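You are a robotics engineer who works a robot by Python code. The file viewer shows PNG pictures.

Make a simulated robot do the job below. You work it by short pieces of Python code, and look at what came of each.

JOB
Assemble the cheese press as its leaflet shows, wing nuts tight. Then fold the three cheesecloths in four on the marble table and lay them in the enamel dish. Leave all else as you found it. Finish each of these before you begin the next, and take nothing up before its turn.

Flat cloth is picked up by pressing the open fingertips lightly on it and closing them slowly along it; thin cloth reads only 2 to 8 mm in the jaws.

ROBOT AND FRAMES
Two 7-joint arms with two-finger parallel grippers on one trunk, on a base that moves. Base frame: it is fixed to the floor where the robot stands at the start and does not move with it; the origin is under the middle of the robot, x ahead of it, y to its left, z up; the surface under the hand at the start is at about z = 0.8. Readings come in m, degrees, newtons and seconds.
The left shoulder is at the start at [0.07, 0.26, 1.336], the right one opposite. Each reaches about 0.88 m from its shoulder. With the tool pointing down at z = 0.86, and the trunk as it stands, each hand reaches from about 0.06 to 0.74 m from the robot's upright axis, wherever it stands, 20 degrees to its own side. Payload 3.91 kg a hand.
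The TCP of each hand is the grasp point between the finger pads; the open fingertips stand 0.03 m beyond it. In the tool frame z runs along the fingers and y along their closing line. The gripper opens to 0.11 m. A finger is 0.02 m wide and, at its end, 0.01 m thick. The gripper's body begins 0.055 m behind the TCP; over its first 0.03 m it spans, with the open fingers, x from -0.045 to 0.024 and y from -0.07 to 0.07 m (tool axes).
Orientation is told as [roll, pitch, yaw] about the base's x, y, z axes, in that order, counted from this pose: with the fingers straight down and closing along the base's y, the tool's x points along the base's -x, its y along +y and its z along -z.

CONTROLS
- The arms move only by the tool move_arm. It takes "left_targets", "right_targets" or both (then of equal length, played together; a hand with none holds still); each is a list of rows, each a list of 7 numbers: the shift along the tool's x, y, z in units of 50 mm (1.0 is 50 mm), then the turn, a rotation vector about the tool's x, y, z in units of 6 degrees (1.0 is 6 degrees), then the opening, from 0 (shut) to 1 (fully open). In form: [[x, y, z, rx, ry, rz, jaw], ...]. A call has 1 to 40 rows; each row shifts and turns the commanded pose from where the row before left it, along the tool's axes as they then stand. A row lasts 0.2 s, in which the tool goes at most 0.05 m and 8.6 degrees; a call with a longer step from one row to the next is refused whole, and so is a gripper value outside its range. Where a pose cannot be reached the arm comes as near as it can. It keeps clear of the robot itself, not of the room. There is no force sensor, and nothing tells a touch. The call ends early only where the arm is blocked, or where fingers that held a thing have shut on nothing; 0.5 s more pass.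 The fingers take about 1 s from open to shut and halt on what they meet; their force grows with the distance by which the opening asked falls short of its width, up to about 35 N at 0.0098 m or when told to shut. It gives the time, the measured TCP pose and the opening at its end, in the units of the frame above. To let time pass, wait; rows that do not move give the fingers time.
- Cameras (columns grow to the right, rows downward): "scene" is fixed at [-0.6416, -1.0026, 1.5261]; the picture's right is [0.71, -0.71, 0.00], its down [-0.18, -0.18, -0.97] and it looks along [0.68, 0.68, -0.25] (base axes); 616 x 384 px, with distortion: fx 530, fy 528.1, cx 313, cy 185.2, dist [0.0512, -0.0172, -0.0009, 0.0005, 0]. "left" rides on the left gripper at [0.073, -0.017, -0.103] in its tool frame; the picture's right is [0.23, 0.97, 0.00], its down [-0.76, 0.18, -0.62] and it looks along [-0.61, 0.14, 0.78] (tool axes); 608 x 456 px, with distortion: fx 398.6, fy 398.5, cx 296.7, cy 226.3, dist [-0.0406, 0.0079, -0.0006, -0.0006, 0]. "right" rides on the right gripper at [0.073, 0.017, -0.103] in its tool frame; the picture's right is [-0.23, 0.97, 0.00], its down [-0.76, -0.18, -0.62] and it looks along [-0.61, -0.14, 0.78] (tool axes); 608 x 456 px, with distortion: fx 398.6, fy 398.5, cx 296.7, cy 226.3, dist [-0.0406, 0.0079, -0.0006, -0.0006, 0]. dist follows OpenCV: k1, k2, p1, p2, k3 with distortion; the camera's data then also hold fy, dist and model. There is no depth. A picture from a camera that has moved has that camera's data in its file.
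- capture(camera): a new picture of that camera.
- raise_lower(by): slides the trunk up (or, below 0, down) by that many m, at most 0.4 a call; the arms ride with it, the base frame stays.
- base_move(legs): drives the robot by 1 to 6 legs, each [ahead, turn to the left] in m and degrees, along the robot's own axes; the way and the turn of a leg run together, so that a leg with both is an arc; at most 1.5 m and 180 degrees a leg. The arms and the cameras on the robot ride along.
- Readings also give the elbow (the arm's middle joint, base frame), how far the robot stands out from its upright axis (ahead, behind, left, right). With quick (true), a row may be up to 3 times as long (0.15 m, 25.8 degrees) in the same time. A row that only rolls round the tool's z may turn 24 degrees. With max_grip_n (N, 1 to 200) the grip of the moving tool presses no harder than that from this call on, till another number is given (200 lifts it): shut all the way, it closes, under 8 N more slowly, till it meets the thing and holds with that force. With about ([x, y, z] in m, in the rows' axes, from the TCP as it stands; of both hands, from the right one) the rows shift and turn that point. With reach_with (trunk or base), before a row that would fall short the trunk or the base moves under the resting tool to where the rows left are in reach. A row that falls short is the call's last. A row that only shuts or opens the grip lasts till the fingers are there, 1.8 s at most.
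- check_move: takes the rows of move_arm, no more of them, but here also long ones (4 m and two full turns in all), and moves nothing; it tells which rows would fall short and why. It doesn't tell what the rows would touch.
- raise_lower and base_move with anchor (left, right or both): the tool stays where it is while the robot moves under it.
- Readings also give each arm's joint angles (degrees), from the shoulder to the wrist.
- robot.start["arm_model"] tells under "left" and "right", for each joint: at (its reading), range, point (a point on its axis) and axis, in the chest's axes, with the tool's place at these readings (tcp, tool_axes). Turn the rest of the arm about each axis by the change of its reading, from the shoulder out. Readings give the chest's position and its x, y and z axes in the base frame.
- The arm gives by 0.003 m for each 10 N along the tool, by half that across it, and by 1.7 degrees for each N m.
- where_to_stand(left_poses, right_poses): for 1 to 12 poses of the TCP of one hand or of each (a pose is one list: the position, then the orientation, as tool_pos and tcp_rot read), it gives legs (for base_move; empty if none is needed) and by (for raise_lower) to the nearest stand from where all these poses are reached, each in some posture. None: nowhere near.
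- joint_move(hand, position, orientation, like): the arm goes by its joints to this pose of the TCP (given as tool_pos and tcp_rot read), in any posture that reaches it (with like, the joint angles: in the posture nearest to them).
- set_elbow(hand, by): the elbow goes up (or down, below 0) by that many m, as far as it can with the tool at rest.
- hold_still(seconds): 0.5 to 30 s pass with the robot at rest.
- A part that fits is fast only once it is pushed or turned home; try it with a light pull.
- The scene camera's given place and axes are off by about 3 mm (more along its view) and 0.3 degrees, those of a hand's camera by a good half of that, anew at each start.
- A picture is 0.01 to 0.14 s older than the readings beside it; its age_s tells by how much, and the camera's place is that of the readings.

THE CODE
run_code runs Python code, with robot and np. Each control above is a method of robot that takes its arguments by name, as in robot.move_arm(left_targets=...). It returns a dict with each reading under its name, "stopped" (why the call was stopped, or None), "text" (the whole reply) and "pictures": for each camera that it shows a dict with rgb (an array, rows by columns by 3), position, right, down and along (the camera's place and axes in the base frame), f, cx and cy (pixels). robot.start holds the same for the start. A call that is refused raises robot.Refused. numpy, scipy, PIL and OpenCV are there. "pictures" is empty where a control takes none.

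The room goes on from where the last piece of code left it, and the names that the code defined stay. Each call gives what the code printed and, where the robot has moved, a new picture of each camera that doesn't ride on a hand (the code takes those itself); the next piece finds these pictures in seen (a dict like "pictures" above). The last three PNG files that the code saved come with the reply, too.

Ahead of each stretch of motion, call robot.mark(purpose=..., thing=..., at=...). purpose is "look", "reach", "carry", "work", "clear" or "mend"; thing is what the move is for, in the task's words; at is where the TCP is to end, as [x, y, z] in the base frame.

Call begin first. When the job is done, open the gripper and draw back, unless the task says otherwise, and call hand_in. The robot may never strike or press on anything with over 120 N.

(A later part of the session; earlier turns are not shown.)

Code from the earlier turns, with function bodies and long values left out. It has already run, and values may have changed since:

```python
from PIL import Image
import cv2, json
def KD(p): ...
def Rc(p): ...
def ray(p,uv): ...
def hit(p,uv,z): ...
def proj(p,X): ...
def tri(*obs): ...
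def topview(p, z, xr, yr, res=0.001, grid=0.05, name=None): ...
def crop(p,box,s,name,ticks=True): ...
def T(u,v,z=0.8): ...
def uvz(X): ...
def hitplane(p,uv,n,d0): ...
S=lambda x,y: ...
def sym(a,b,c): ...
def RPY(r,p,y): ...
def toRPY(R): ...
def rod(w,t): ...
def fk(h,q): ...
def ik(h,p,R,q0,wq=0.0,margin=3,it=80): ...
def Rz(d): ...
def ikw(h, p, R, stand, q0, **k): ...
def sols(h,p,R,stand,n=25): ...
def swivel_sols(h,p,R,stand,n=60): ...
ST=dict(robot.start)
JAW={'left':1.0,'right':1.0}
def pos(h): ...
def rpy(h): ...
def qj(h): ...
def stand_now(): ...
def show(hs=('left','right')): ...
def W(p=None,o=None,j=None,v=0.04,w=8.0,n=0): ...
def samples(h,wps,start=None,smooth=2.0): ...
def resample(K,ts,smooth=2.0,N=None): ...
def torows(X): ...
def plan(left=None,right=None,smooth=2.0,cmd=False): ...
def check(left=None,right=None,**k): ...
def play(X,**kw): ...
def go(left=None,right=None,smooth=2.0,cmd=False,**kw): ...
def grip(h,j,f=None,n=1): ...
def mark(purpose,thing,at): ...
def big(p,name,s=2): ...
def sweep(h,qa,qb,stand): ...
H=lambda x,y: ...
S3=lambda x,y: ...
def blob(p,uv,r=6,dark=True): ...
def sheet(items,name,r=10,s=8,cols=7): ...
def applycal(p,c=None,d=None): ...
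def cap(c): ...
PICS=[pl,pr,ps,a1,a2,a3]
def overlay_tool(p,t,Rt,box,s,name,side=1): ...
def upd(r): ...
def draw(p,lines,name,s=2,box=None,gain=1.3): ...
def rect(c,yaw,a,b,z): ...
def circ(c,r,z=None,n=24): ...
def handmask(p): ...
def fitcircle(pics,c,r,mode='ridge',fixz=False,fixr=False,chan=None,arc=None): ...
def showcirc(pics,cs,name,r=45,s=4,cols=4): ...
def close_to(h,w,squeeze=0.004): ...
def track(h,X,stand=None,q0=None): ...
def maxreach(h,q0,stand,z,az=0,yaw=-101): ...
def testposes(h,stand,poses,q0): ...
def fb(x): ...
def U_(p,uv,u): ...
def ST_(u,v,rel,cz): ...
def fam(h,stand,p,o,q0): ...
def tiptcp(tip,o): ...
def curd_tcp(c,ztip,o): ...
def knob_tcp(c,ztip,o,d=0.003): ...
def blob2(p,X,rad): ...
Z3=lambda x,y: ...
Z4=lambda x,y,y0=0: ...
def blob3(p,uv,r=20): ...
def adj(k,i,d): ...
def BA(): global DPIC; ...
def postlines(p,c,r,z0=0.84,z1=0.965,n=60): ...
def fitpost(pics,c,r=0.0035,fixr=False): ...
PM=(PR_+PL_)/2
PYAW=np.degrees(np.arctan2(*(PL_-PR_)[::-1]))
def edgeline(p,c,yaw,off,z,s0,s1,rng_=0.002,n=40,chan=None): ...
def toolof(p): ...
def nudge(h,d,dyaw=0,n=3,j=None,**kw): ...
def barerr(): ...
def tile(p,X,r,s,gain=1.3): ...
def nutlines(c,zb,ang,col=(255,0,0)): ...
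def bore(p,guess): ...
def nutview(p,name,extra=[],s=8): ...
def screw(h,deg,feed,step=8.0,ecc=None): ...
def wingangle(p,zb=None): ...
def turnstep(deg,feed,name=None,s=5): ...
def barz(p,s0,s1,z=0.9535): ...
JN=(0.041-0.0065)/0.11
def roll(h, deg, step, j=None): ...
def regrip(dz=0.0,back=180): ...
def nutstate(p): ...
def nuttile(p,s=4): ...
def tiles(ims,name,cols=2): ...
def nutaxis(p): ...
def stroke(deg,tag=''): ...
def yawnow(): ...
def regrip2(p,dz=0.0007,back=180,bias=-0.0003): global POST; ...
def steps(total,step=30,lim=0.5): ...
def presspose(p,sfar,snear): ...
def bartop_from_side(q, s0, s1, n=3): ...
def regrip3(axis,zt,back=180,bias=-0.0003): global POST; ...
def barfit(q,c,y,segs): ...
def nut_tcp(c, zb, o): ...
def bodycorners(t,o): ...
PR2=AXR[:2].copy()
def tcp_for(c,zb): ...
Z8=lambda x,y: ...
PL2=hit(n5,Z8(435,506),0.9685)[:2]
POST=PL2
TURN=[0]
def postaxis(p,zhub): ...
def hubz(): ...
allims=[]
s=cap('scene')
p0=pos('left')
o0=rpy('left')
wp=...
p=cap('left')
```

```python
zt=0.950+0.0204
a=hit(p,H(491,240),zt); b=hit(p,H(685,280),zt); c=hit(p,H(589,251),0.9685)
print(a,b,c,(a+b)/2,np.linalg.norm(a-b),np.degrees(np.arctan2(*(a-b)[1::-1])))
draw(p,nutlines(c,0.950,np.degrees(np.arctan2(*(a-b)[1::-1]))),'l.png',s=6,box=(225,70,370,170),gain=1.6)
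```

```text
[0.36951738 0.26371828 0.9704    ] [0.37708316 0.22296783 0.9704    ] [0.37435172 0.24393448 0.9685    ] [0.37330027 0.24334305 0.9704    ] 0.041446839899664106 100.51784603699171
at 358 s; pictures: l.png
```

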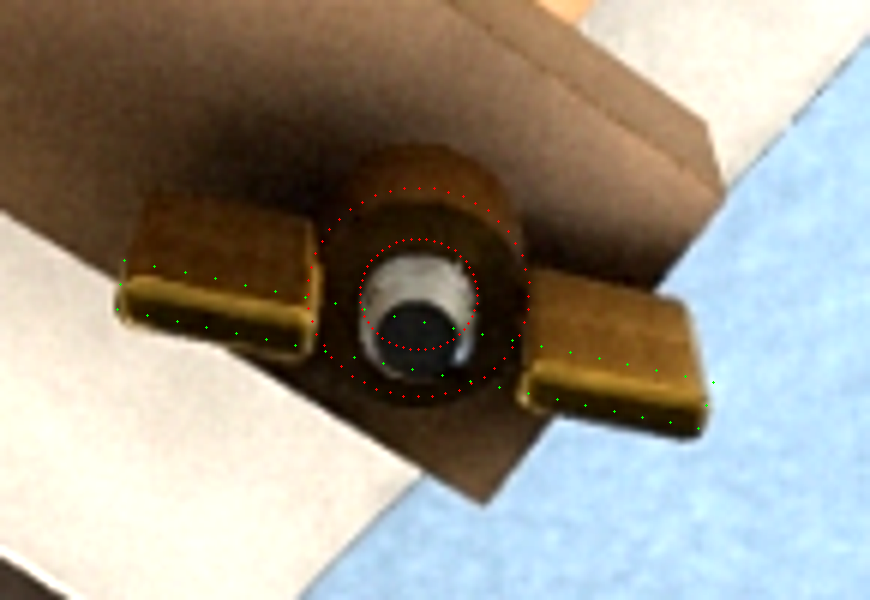

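```python
POST=np.array([0.3733,0.2433]); TURN[0]=1590
mark('reach','right wing nut',[POST[0],POST[1],0.984])
go(left=[W([POST[0],POST[1],0.9843],[0,0,190.5],0.50,v=0.015)])
y,t,q=yawnow(); ax=postaxis(q,hubz()); print('yaw',y,'tcp',t,'axis',ax)
Image.fromarray(nuttile(q,6)).save('l.png')
```

```text
yaw -169.23415841634557 tcp [0.37409506 0.24386026 0.9841562 ] axis [0.37339528 0.24392138 0.96516875]
at 359 s; pictures: scene, l.png
```

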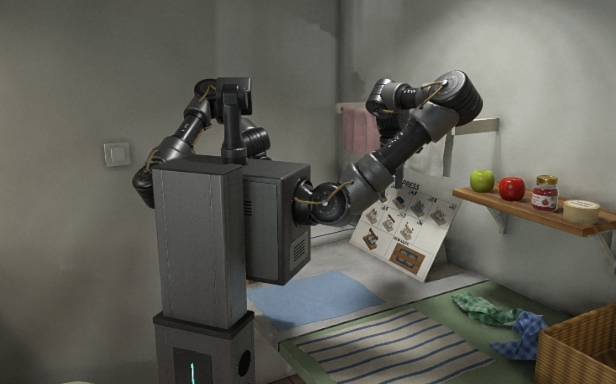

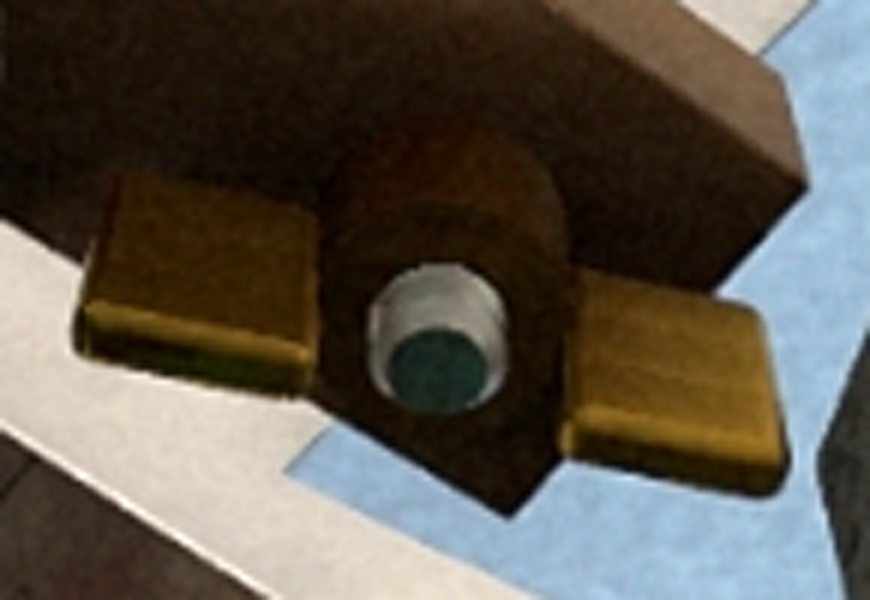

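```python
POST=ax[:2].copy(); Rt=toolof(q)[1]
d=np.r_[POST-t[:2],0]-Rt@np.array([-0.0003,0,0]); dl=Rt.T@d/0.05; print(d)
mark('work','right wing nut',[POST[0],POST[1],0.984])
JF=0.285
upd(robot.move_arm(left_targets=[[*map(float,dl),0,0,0,0.43],[0,0,0,0,0,0,0.39],[0,0,0,0,0,0,JF]])); JAW['left']=JF
print(ST['left_width'])
def steps2(total,step=15,lim=0.5):
    y0,t0,p=yawnow(); w0=ST['left_width']; done=0; ims=[nuttile(p,3)]
    while done<total-1e-6:
        roll('left',step,7.5); done+=step; TURN[0]+=step
        y,t,p=yawnow(); lag=(y-y0+done+180)%360-180; ims.append(nuttile(p,3))
        print(f'  turn {TURN[0]} lag {lag:.2f} dz {(t[2]-t0[2])*1000:.2f} w {ST["left_width"]} J7 {qj("left")[6]} tcp-post {((t[:2]-POST)*1000).round(1)}')
        if lag>lim or abs(ST['left_width']-w0)>0.0005: print('  resistance'); return True,ims,p
    return False,ims,p
res,ims,p=steps2(150,15)
```

```text
[-0.00040506  0.00011717 -0.00000114]
0.0408
  turn 1605 lag 0.09 dz 0.09 w 0.0405 J7 12.5 tcp-post [-0.1 -0.6]
  turn 1620 lag -0.94 dz 0.24 w 0.0371 J7 -3.3 tcp-post [-0.1 -0.7]
  resistance
at 362 s; pictures: scene
```

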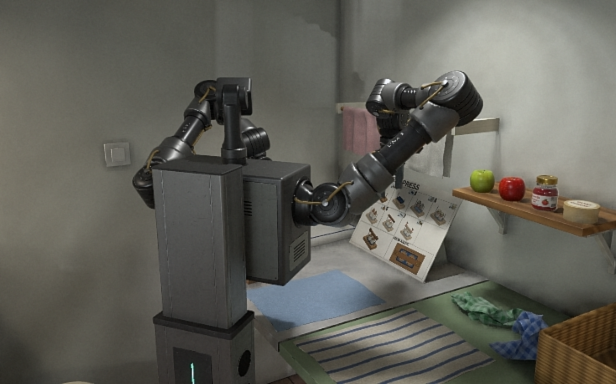

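```python
tiles(ims,'r.png',2); big(p,'l.png')
for pp in PICS[-3:]:
    print(toRPY(toolof(pp)[1]),toolof(pp)[0])
```

```text
[  -0.33670305   -0.25598934 -169.21218155] [0.37334941 0.24346354 0.98371465]
[ -0.15846029  -0.12986741 175.88201129] [0.37331311 0.24328741 0.9838056 ]
[ -0.09582012  -0.15156367 159.84342546] [0.3732568  0.24322556 0.98395147]
at 362 s; pictures: r.png, l.png
```

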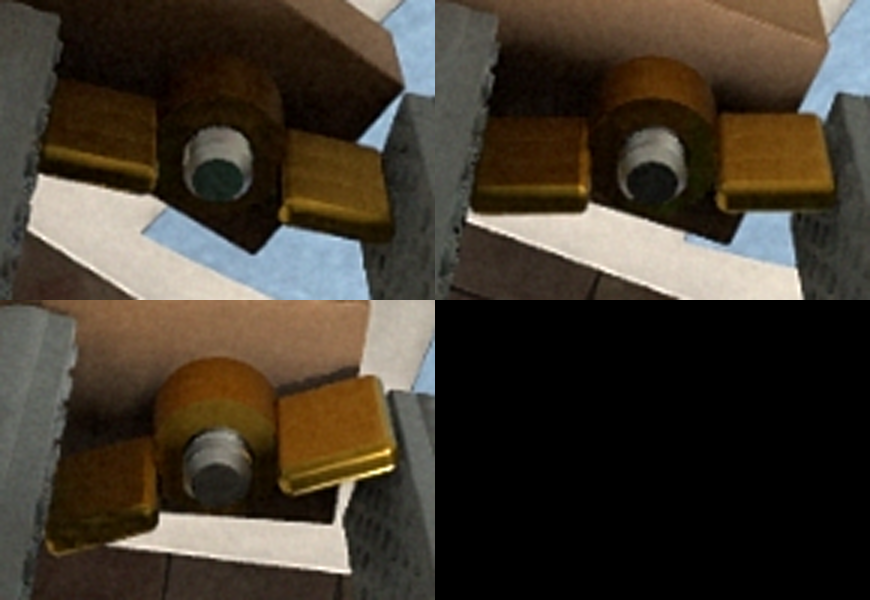

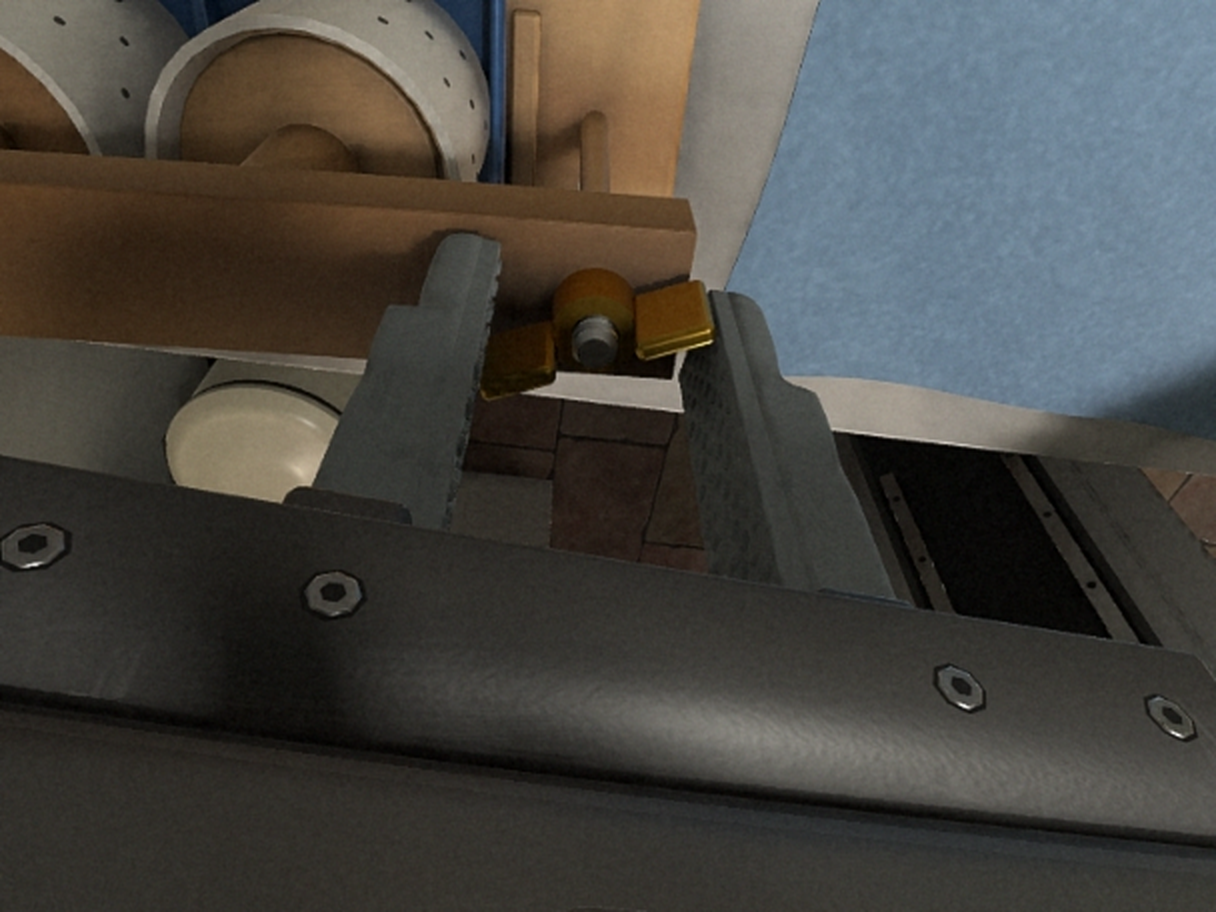

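```python
a=hit(p,H(483,396),0.9704); b=hit(p,H(712,341),0.9704); print('wings',np.degrees(np.arctan2(*(a-b)[1::-1])),np.linalg.norm(a-b))
def barang(p,uv1,uv2,z=0.95):
    a=hit(p,uv1,z); b=hit(p,uv2,z); return np.degrees(np.arctan2(*(a-b)[1::-1]))
print('bar',barang(p,H(0,337),H(360,358)))
mark('work','right wing nut',[POST[0],POST[1],0.984])
js=[0.40,0.40,0.40,0.38,0.30,0.22,0.16,0.135,0.135,0.135]
r=upd(robot.move_arm(left_targets=[[0,0,0,0,0,8/6,j] for j in js])); JAW['left']=0.135
print(r['stopped'],ST['left_width']); y,t,p=yawnow(); print(y,t); big(p,'l.png')
```

```text
wings 99.09645484433187 0.041068874911375876
bar 79.03184292064928
None 0.015
80.580382248077 [0.37330284 0.2441435  0.98405966]
at 365 s; pictures: scene, l.png
```

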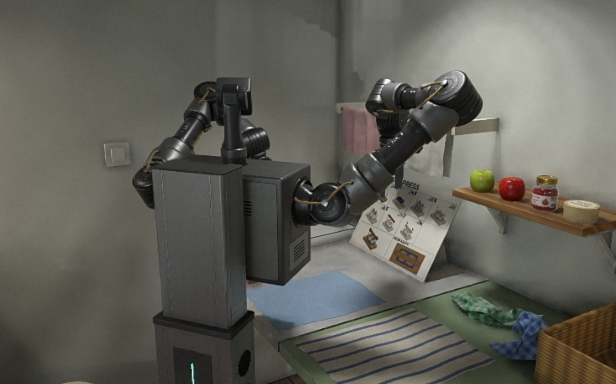

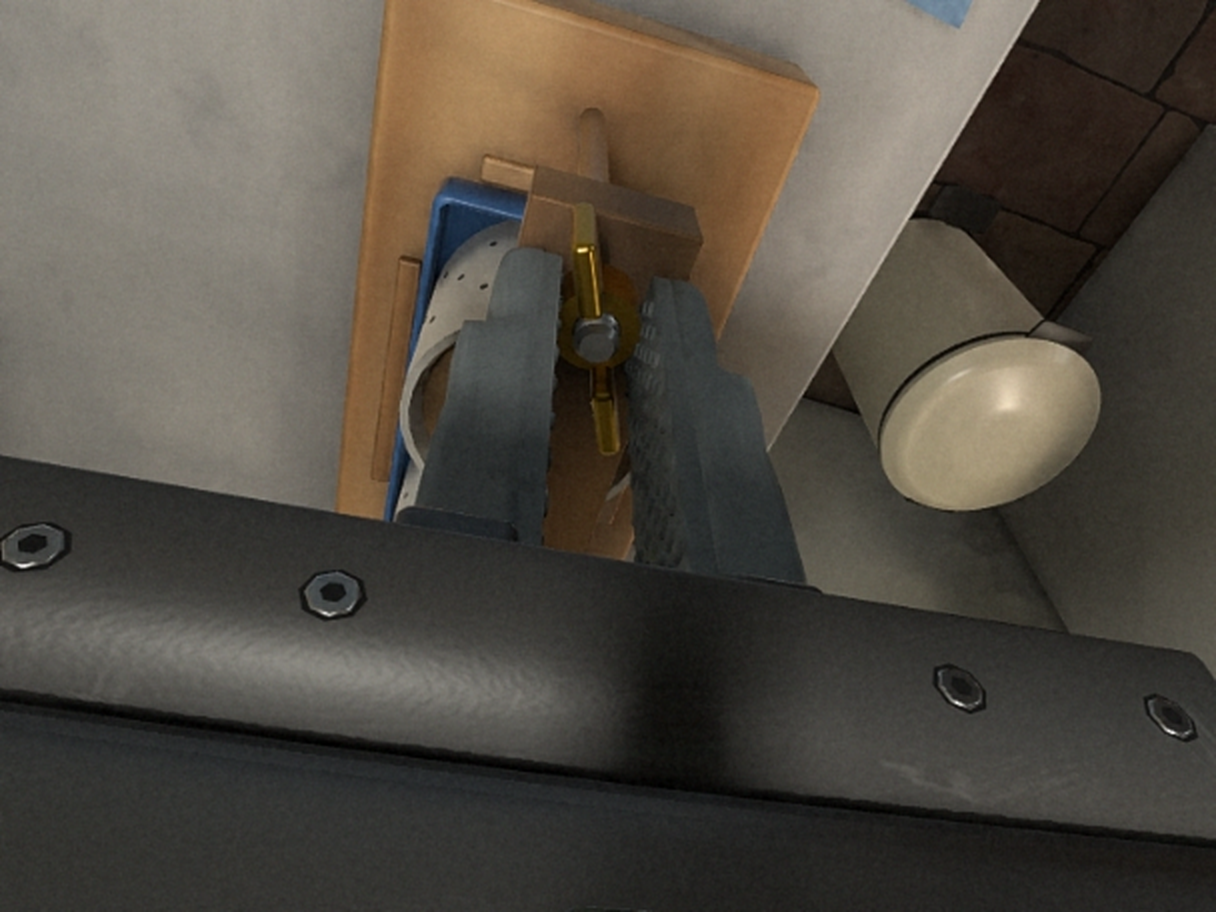

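```python
def tv(p):
    im1=topview(p,0.9704,(POST[0]-0.03,POST[0]+0.03),(POST[1]-0.03,POST[1]+0.03),0.00015,grid=0)
    im2=topview(p,0.82,(POST[0]-0.10,POST[0]+0.10),(POST[1]-0.10,POST[1]+0.10),0.0005,grid=0)
    im=np.hstack([im1[:400,:400],im2[:400,:400]]); im=np.clip(im*1.3,0,255).astype(np.uint8)
    for a in range(0,180,10):
        d=np.array([-np.sin(np.radians(a)),-np.cos(np.radians(a))])
        for s in (1,-1): cv2.line(im,tuple((200+s*d*150).astype(int)),tuple((200+s*d*165).astype(int)),(0,255,0),1)
        cv2.putText(im,str(a),tuple((200+d*180+[-10,4]).astype(int)),0,0.35,(255,0,0),1)
    return im
y0=y; IM=[tv(p)]; done=0
for st in (16,6):
    roll('left',st,8); done+=st; y,t,p=yawnow(); IM.append(tv(p)); print(done,'lag',round(y-y0+done,2),'w',ST['left_width'],((t[:2]-POST)*1000).round(1),t[2])
tiles(IM,'l.png',1)
```

```text
16 lag 0.43 w 0.0177 [-0.3 -0.4] 0.9840712138062848
22 lag 0.79 w 0.0201 [-0.8  0.5] 0.983470480283775
at 366 s; pictures: scene, l.png
```

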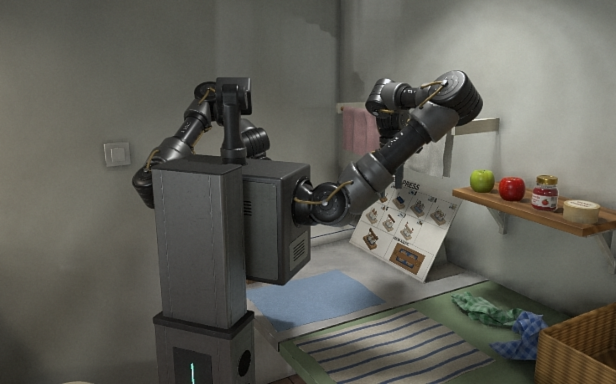

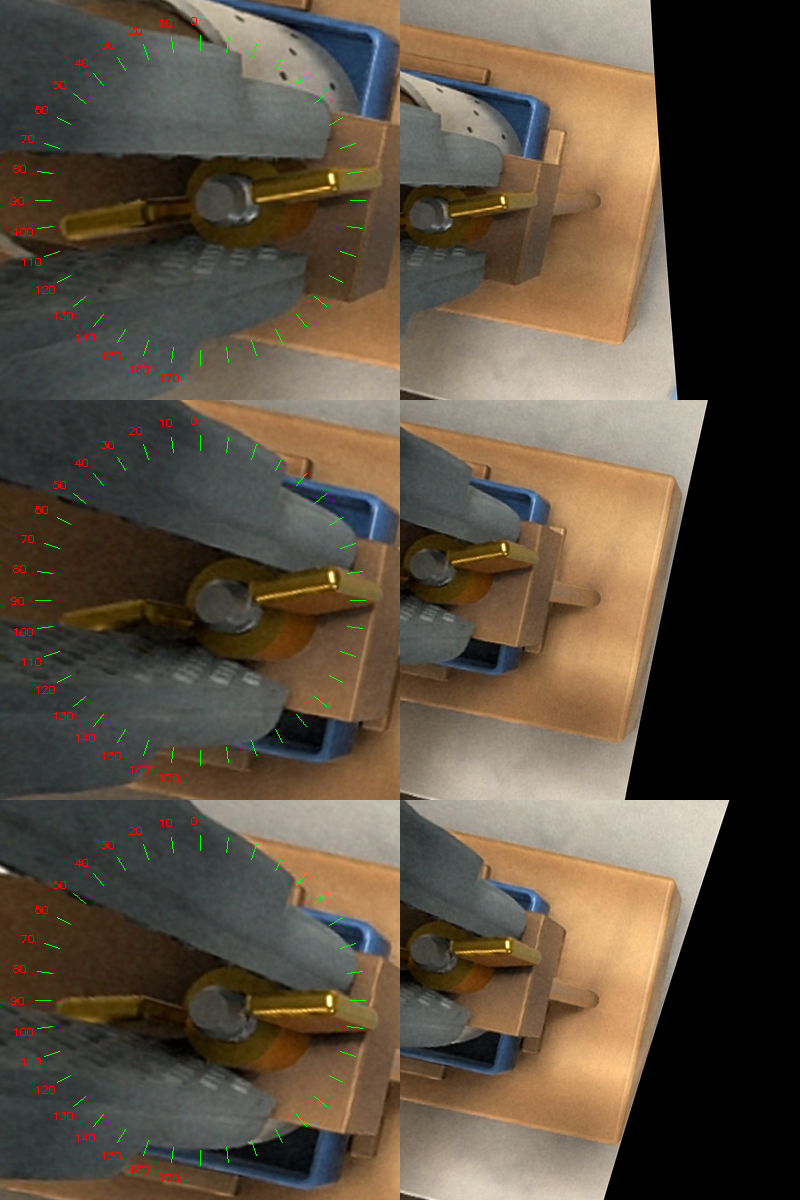

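```python
IM=[]
for st in (8,8,8):
    roll('left',st,8); done+=st; y,t,p=yawnow(); IM.append(tv(p)); lag=y-y0+done; print(done,'lag',round(lag,2),'w',ST['left_width'],((t[:2]-POST)*1000).round(1),t[2],qj('left')[6])
    if lag>1.6 or ST['left_width']>0.0235: break
tiles(IM,'l.png',1)
```

```text
30 lag 1.09 w 0.0194 [-1.2  0. ] 0.9841825751355395 -111.6
38 lag 0.62 w 0.0167 [0.6 1.7] 0.9835938198471612 -120.1
46 lag 1.16 w 0.0197 [0.4 0.8] 0.9840412305064087 -127.6
at 368 s; pictures: scene, l.png
```

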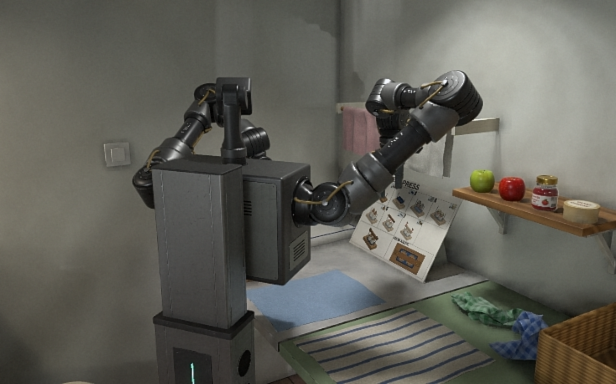

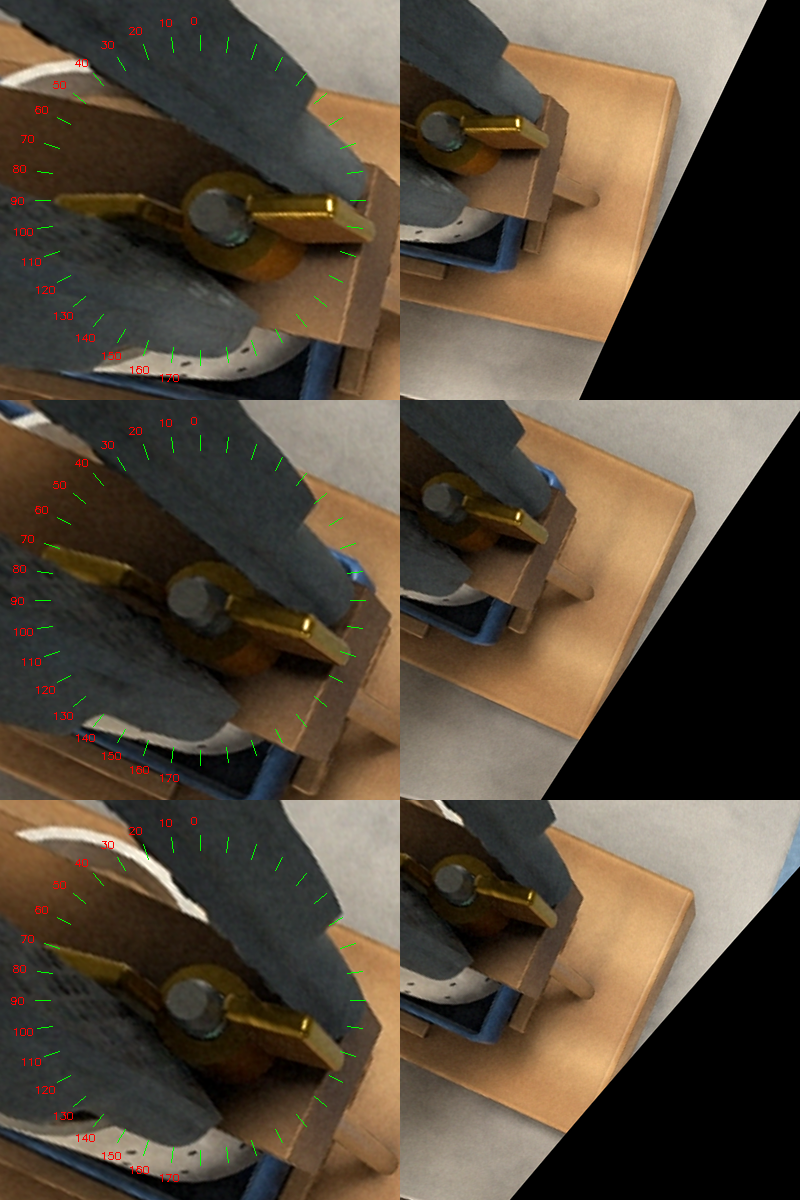

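```python
for h in ('left','right'):
    print([j['range'] for j in robot.start['arm_model'][h]['joints']] if 'joints' in robot.start['arm_model'][h] else robot.start['arm_model'][h])
big(p,'l.png'); pr=cap('right'); big(pr,'r.png')
pl=[q for q in PICS if q['cam']=='left' and abs(toolof(q)[0][1]-0.455)<0.003][-1]
a=hit(pl,H(512,428),0.9704); b=hit(pl,H(702,299),0.9704); print('left wings were',np.degrees(np.arctan2(*(a-b)[1::-1])),np.linalg.norm(a-b),(a+b)/2)
```

```text
{'at': [-4.33, 146.67, 33.32, 112.46, -78.67, 59.33, 139.33], 'range': [[-66.0, 170.0], [-23.0, 147.0], [-147.0, 147.0], [2.0, 144.0], [-84.0, 84.0], [-115.0, 115.0], [-172.0, 172.0]], 'point': [[0.0698, 0.1876, 0.0001], [0.0698, 0.26, 0.0001], [0.077, 0.3223, 0.0947], [0.1202, 0.4536, 0.3228], [0.3101, 0.3168, 0.3266], [0.3608, 0.3602, 0.2872], [0.361, 0.3602, 0.2322]], 'axis': [[0.0, -1.0, -0.0001], [0.9972, 0.0, -0.0753], [-0.0629, -0.5493, -0.8332], [0.5131, 0.6983, -0.4991], [-0.3852, -0.3323, -0.8609], [-0.6512, 0.7589, -0.0016], [-0.0023, 0.0001, 1.0]], 'slides': [False, False, False, False, False, False, False], 'tcp': [0.3613, 0.3602, 0.0972], 'tool_axes': [[-1.0, 0.0006, -0.0023], [0.0006, 1.0, -0.0001], [0.0023, -0.0001, -1.0]]}
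{'at': [141.25, 8.36, -104.13, 91.99, -83.63, 50.3, 170.12], 'range': [[-66.0, 170.0], [-23.0, 147.0], [-147.0, 147.0], [2.0, 144.0], [-84.0, 84.0], [-115.0, 115.0], [-172.0, 172.0]], 'point': [[0.0698, -0.188, 0.0001], [0.0698, -0.2603, 0.0], [0.1401, -0.2768, 0.0877], [0.3127, -0.2856, 0.2907], [0.3919, -0.0654, 0.2985], [0.4507, -0.0757, 0.249], [0.4507, -0.0757, 0.194]], 'axis': [[0.0, -1.0, -0.0001], [0.78, 0.0001, -0.6258], [0.6191, -0.1455, 0.7717], [-0.7342, 0.2414, 0.6346], [0.6284, -0.1122, 0.7697], [0.174, 0.9847, 0.0014], [0.0008, 0.0013, -1.0]], 'slides': [False, False, False, False, False, False, False], 'tcp': [0.4508, -0.0755, 0.059], 'tool_axes': [[-1.0, 0.0025, -0.0008], [0.0025, 1.0, 0.0013], [0.0008, 0.0013, -1.0]]}
left wings were 49.04261587055157 0.041689896228795646 [0.41503475 0.4568979  0.9704    ]
at 368 s; pictures: l.png, r.png
```

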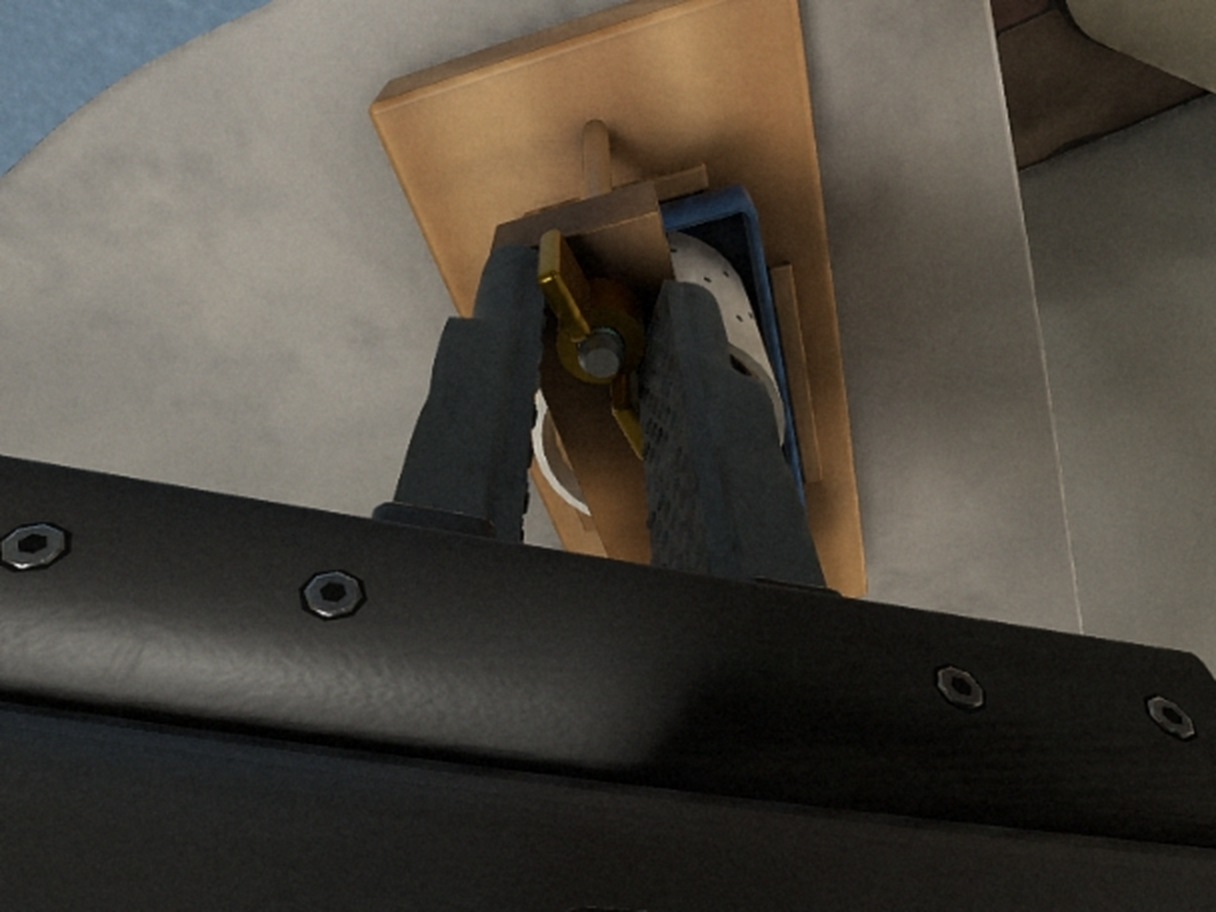

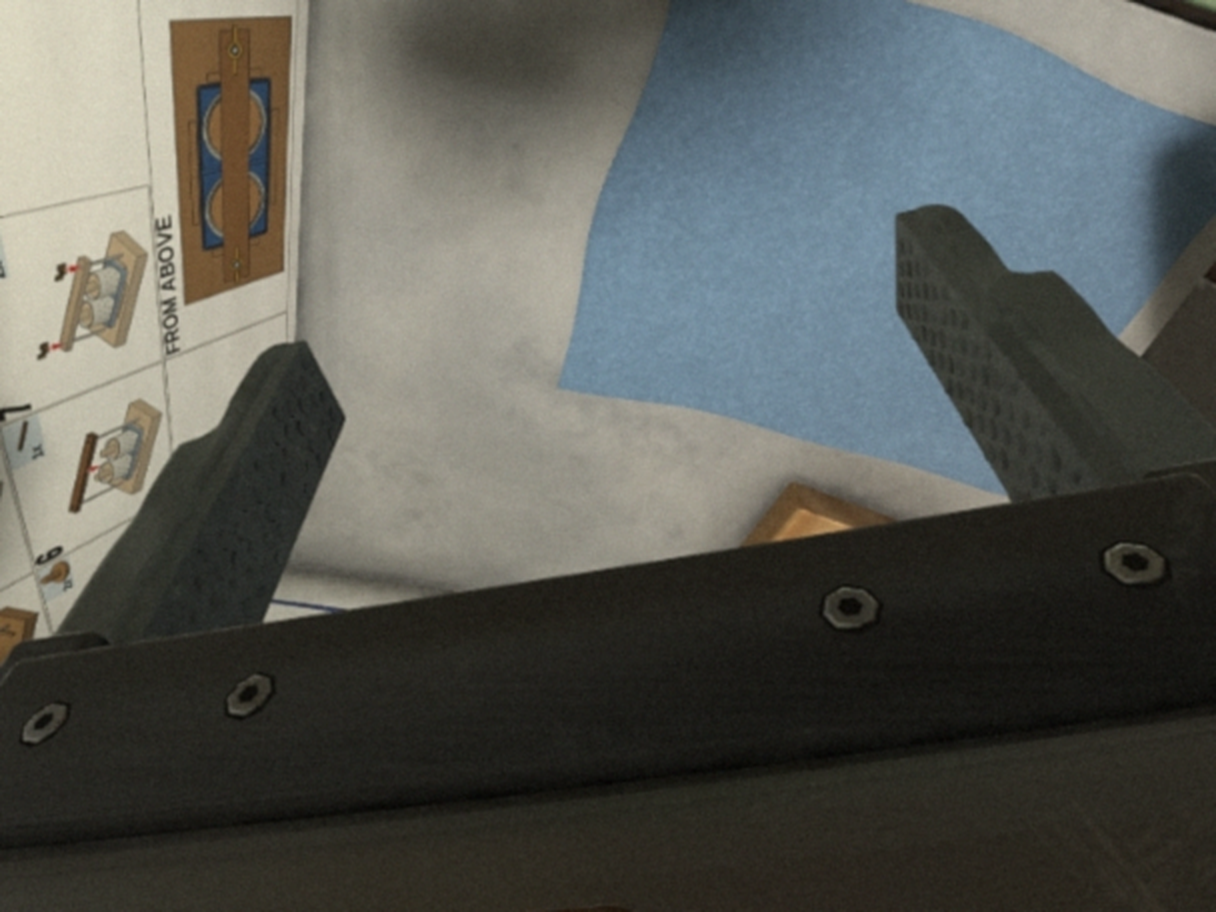

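```python
a=hit(p,H(799,10),0.82); b=hit(p,H(864,590),0.82); ang=np.degrees(np.arctan2(*(b-a)[1::-1])); print('board edge',ang)
a=hit(p,H(372,106),0.82); b=hit(p,H(460,312),0.82); print('far edge',np.degrees(np.arctan2(*(b-a)[1::-1])))
PR3=hit(p,H(600,359),0.9685)[:2]; print(PR3)
e=lambda a:np.array([np.cos(np.radians(a)),np.sin(np.radians(a))])
PL3=PR3+0.2163*e(ang); print(PL3)
st=stand_now()
for yw in (53,66,100,180,215,233,246):
    print('R',yw,fam('right',st,[*PR3,0.984],[0,0,yw],qj('right')))
for yw in (199,212,175):
    print('L',yw,fam('left',st,[*PL3,0.984],[0,0,yw],[126.5,33.6,-124.3,123.1,-63.5,18.8,0]))
```

```text
board edge 65.06982133036948
far edge 64.50779634658271
[0.37386645 0.2461392 ]
[0.46503983 0.44228482]
R 53 0.038 [108, -13, -90, 103, -82, 22, 170] elbow [0.33 0.26 1.27] J5 [0.14 0.39 1.25]
R 66 0.008 [108, -12, -87, 110, -82, 17, 170] elbow [0.34 0.26 1.27] J5 [0.13 0.36 1.25]
R 100 ok [130, -15, -109, 114, -47, 24, 145] elbow [0.28 0.23 1.38] J5 [0.13 0.35 1.25]
R 180 ok [129, -15, -108, 114, -48, 23, 65] elbow [0.28 0.23 1.37] J5 [0.13 0.35 1.25]
R 215 ok [129, -15, -108, 114, -48, 23, 30] elbow [0.28 0.23 1.38] J5 [0.13 0.35 1.25]
R 233 ok [129, -15, -108, 114, -48, 23, 12] elbow [0.28 0.23 1.37] J5 [0.13 0.35 1.25]
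R 246 ok [130, -15, -108, 114, -48, 23, -1] elbow [0.28 0.23 1.38] J5 [0.13 0.35 1.25]
L 199 ok [124, 27, -124, 114, -63, 21, -12] elbow [-0.05  0.67  1.34] J5 [0.15 0.57 1.25]
L 212 ok [124, 27, -124, 114, -63, 21, 1] elbow [-0.05  0.67  1.33] J5 [0.15 0.57 1.25]
L 175 ok [125, 27, -125, 114, -61, 21, -36] elbow [-0.05  0.66  1.34] J5 [0.15 0.57 1.25]
at 368 s; pictures: none, as the robot has not moved
```

```python
p0=pos('left'); o0=rpy('left'); print(p0,o0)
mark('reach','wing nuts',[PL3[0],PL3[1],1.02])
wl=[W(p0,[0,0,o0[2]+10],0.30,n=2),W([p0[0],p0[1],1.025],[0,0,o0[2]+16],0.30,v=0.02),W([(p0[0]+PL3[0])/2+0.005,(p0[1]+PL3[1])/2+0.02,1.04],[0,0,120],0.30),W([PL3[0],PL3[1],1.02],[0,0,195],0.30)]
pr0=pos('right')
wr=[W(pr0,[0,0,103],1.0,n=3),W([0.44,0.06,1.10],[0,0,170],0.6),W([PR3[0],PR3[1]-0.015,1.045],[0,0,228],0.30),W([PR3[0],PR3[1],1.02],[0,0,233],0.30,v=0.015)]
if check(left=wl,right=wr):
    go(left=wl,right=wr); show()
p=cap('left'); pr=cap('right'); big(p,'l.png'); big(pr,'r.png')
```

```text
[0.3732 0.2445 0.9839] [ 0.3  0.  35.8]
24 rows: every row is in reach
t 373.3 stopped None base [0.1049, 0.0485, 23.4] chest z 1.155
  left [0.4684 0.4404 1.0197] [   0.3    0.  -166.2] w 0.0326 q [ 123.5   28.7 -115.4  111.4  -71.4   24.2  -19.4] elbow uvz [-0.05  0.67  1.34]
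  right [0.3742 0.2457 1.0198] [   0.     0.2 -127.2] w 0.0337 q [ 134.8  -13.  -106.9  114.1  -46.4   28.5   12.5] elbow uvz [0.27 0.21 1.4 ]
at 373 s; pictures: scene, l.png, r.png
```

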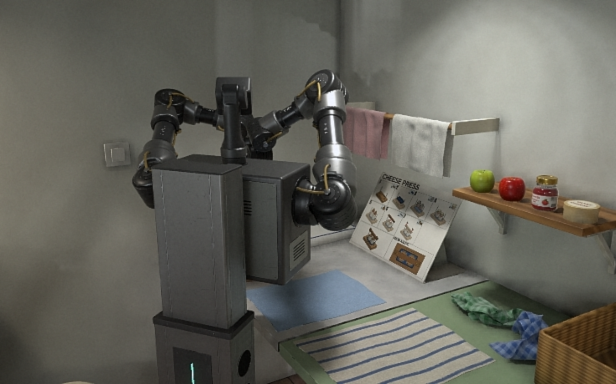

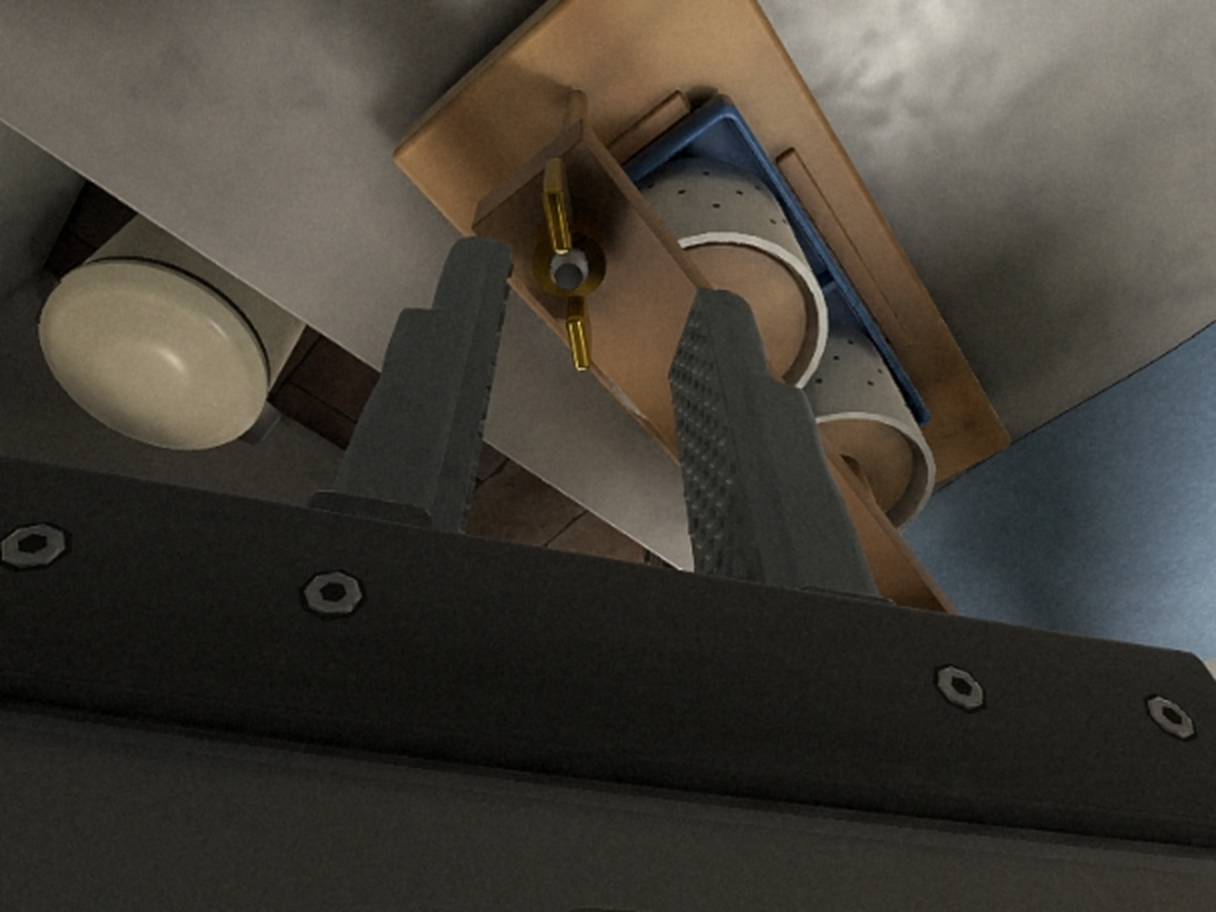

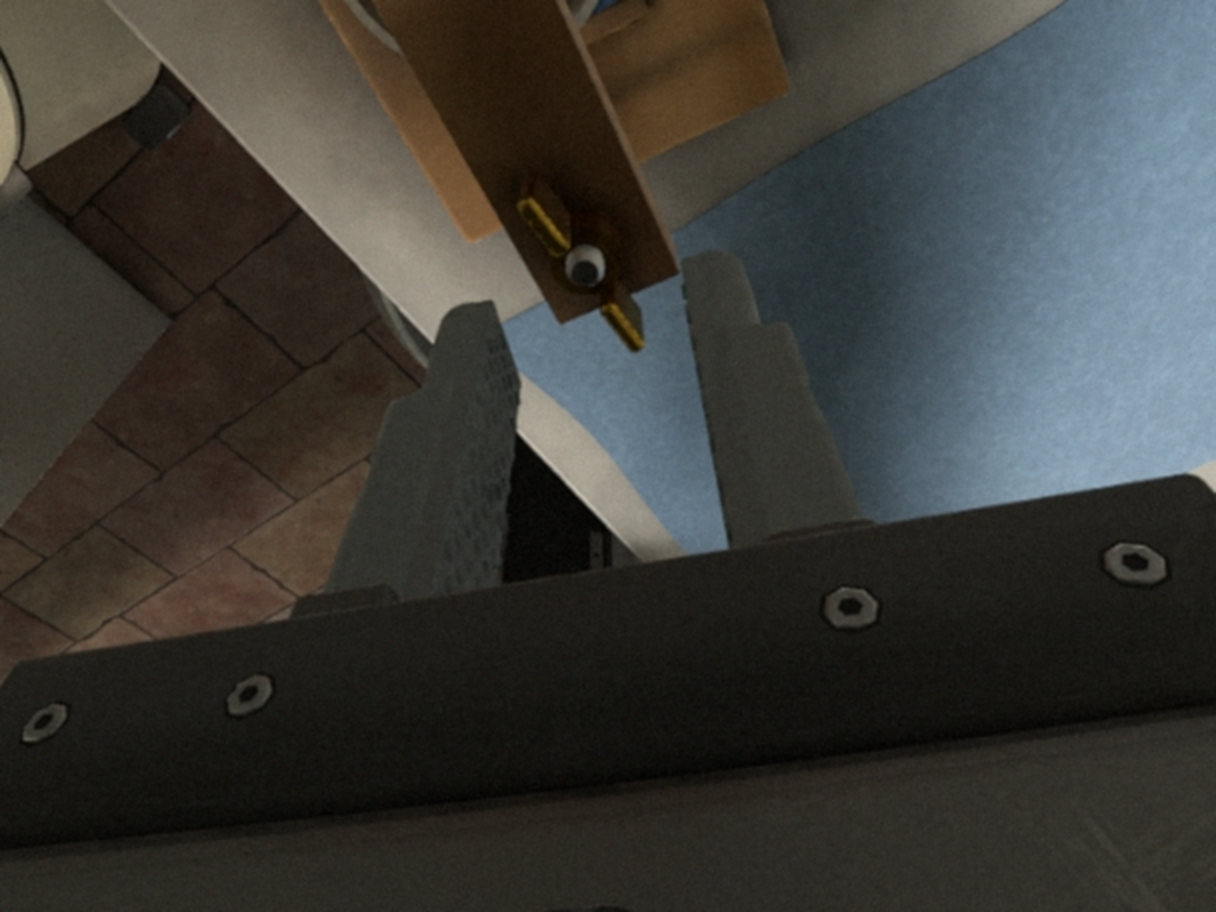

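```python
def wing(p,A,B,z=0.9704):
    a=hit(p,H(*A),z); b=hit(p,H(*B),z); return (a+b)/2,np.degrees(np.arctan2(*(a-b)[1::-1]))%180,np.linalg.norm(a-b)
print('L',wing(p,(551,195),(582,368)),hit(p,H(568,276),0.9685))
print('R',wing(pr,(523,202),(638,349)),hit(pr,H(585,272),0.9685))
print(toolof(p)[0],toolof(pr)[0])
```

```text
L (array([0.46224263, 0.44338978, 0.9704    ]), np.float64(35.22063431561339), np.float64(0.04027198489999318)) [0.46383948 0.44412427 0.9685    ]
R (array([0.37204086, 0.24785418, 0.9704    ]), np.float64(74.92997551119836), np.float64(0.04097122897836986)) [0.37284335 0.24826138 0.9685    ]
[0.46893076 0.44063464 1.01972622] [0.37405855 0.24629263 1.01994739]
at 373 s; pictures: none, as the robot has not moved
```

```python
NL=np.array([0.4630,0.4436]); NR=np.array([0.3725,0.2478])
mark('reach','wing nuts',[*NL,0.984])
offL=toolof(p)[0]-pos('left'); offR=toolof(pr)[0]-pos('right'); print(offL,offR)
wl=[W([*NL,1.003],[0,0,195],0.28,v=0.012),W([*NL,0.9842],[0,0,195],0.22,v=0.012)]
wr=[W([*NR,1.003],[0,0,235],0.28,v=0.012),W([*NR,0.9842],[0,0,235],0.22,v=0.012)]
go(left=wl,right=wr); show()
p=cap('left'); pr=cap('right')
def ntile(p):
    t=toolof(p)[0]; uv=proj(p,[t[0],t[1],0.965])[0]; x,y=int(uv[0]),int(uv[1])
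    return draw(p,[(circ([t[0],t[1],0.9685],0.003),(255,0,0)),(circ([t[0],t[1],0.9618],0.008),(0,255,0))],None,s=4,box=(x-60,y-70,x+60,y+70),gain=1.7)
tiles([ntile(p),ntile(pr)],'l.png'); print(postaxis(p,0.9618),postaxis(pr,0.9618),toolof(p)[0],toolof(pr)[0])
```

```text
[0.00053076 0.00023464 0.00002622] [-0.00014145  0.00059263  0.00014739]
t 375.0 stopped None base [0.1049, 0.0485, 23.4] chest z 1.155
  left [0.4636 0.4436 0.9848] [   0.    -0.2 -164.9] w 0.0248 q [ 119.6   29.4 -116.3  113.1  -70.1   19.5  -17.2] elbow uvz [-0.05  0.68  1.31]
  right [0.3727 0.2485 0.9846] [   0.    -0.2 -124.8] w 0.0248 q [ 130.8  -15.5 -109.4  114.   -45.8   24.2   10.4] elbow uvz [0.27 0.23 1.38]
[0.46318925 0.44275432 0.96515   ] [0.372819   0.24835233 0.96515   ] [0.46400123 0.44366811 0.98481321] [0.37243738 0.24912282 0.98463401]
at 375 s; pictures: scene, l.png
```

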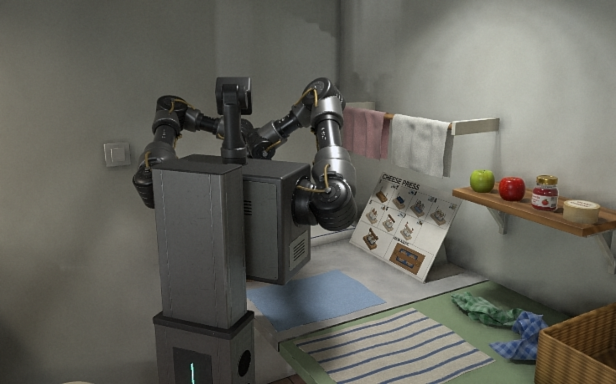

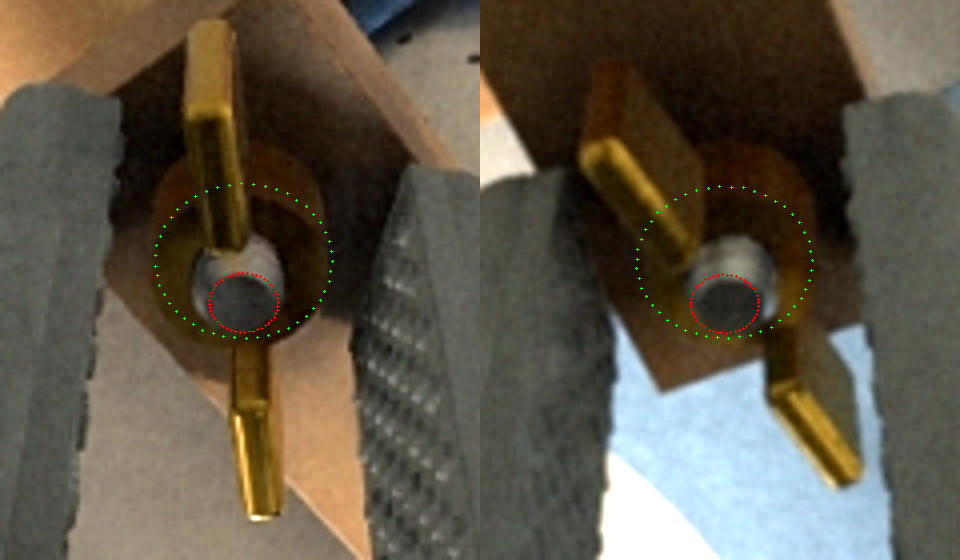

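```python
NR=pos('right')[:2]+[0.0002,-0.0005]; NL0=pos('left')[:2]+[-0.0005,-0.0005]; rad=np.linalg.norm(NL0-NR); a0=np.degrees(np.arctan2(*(NL0-NR)[::-1])); print(rad,a0)
NL=NR+rad*e(78.7)
mark('work','wing nuts',[*NL,0.984])
r=upd(robot.move_arm(left_targets=[[0,0,0,0,0,0,0.15],[0,0,0,0,0,0,0.06]],right_targets=[[0,0,0,0,0,0,0.15],[0,0,0,0,0,0,0.06]])); JAW['left']=JAW['right']=0.06
print(r['stopped'],ST['left_width'],ST['right_width'])
yl=rpy('left')[2]%360; yr=rpy('right')[2]%360
wl=[W([*(NR+rad*e(a)),0.9845],[0,0,yl],0.06,v=0.009) for a in np.linspace(a0,78.7,4)[1:]]
wr=[W([*NR,0.9845],[0,0,yr],0.06,n=5)]
if check(left=wl,right=wr): go(left=wl,right=wr); show()
def tv2(h):
    global POST
    p=cap(h); POST=toolof(p)[0][:2]; return tv(p),toRPY(toolof(p)[1])[2]%360
A,ya=tv2('left'); B,yb=tv2('right'); print(ya,yb); tiles([A,B],'l.png',1)
```

```text
0.2149419689125416 65.18762416134065
None 0.0139 0.0139
8 rows: every row is in reach
t 378.2 stopped None base [0.1049, 0.0485, 23.4] chest z 1.1541
  left [0.4173 0.4598 0.9841] [  -0.2    0.6 -164.8] w 0.0139 q [ 122.5   36.  -117.5  123.   -69.9   17.1  -14.3] elbow uvz [-0.09  0.69  1.32]
  right [0.3728 0.2489 0.9842] [   0.    -0.1 -124.6] w 0.0139 q [ 130.9  -15.4 -109.3  114.1  -45.8   24.    10.4] elbow uvz [0.27 0.23 1.38]
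195.24169696816807 235.3742113129363
at 378 s; pictures: scene, l.png
```

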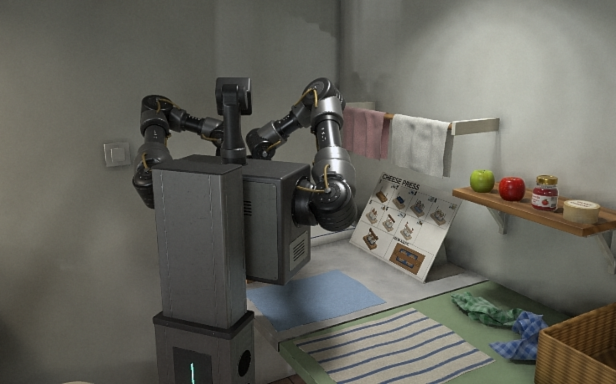

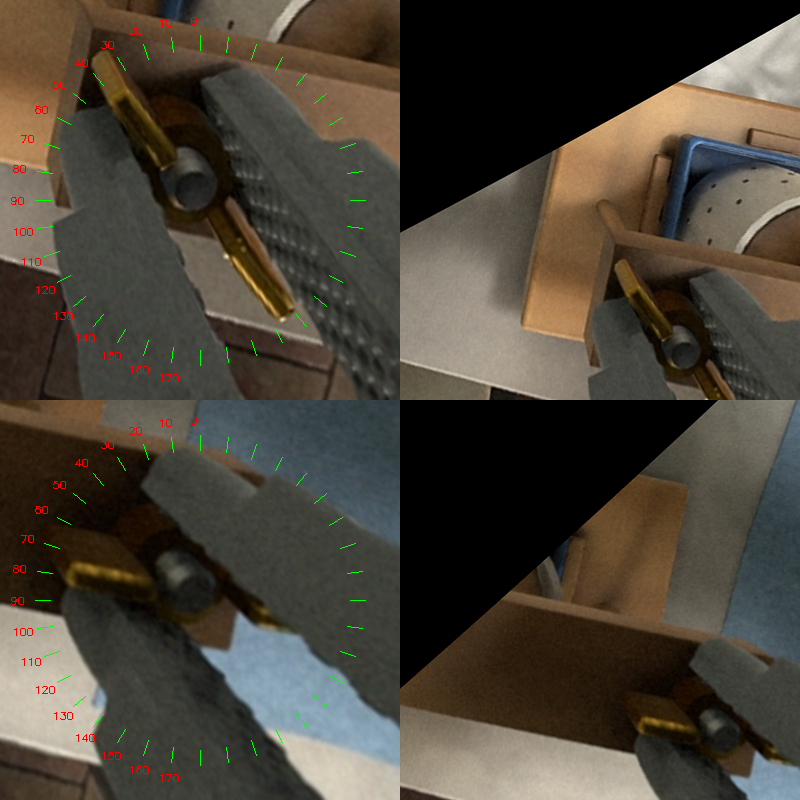

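```python
mark('work','wing nuts',[*NL,0.984])
Y0=(ya,yb); DONE=[0,0]
def tighten(dl,dr,n=2):
    kw={}
    if dl: kw['left_targets']=[[0,0,0,0,0,dl/n/6,JAW['left']]]*n
    if dr: kw['right_targets']=[[0,0,0,0,0,dr/n/6,JAW['right']]]*n
    r=upd(robot.move_arm(**kw)); DONE[0]+=dl; DONE[1]+=dr
    if r['stopped'] or 'short' in r['text']: print('!!',r['text'])
    A,ya=tv2('left'); B,yb=tv2('right'); lag=(ya-Y0[0]+DONE[0],yb-Y0[1]+DONE[1])
    print(DONE,'yaw',round(ya,1),round(yb,1),'lag',np.round(lag,2),'w',ST['left_width'],ST['right_width'],pos('left'),pos('right'))
    return np.hstack([A[:,:400],B[:,:400]]),lag
IM=[]
for i in range(3):
    im,lag=tighten(10,10); IM.append(im)
    if max(lag)>1.7 or max(ST['left_width'],ST['right_width'])>0.0175: break
tiles(IM,'l.png',1)
```

```text
[10, 10] yaw 185.5 225.8 lag [0.29 0.43] w 0.0143 0.0143 [0.4166 0.4595 0.9842] [0.3728 0.2488 0.9842]
[20, 20] yaw 175.4 215.9 lag [0.11 0.54] w 0.0143 0.0146 [0.4166 0.4592 0.9842] [0.3723 0.2485 0.9841]
[30, 30] yaw 165.3 205.4 lag [0.09 0.01] w 0.0143 0.0143 [0.4163 0.4593 0.9843] [0.3719 0.2486 0.9842]
at 380 s; pictures: scene, l.png
```

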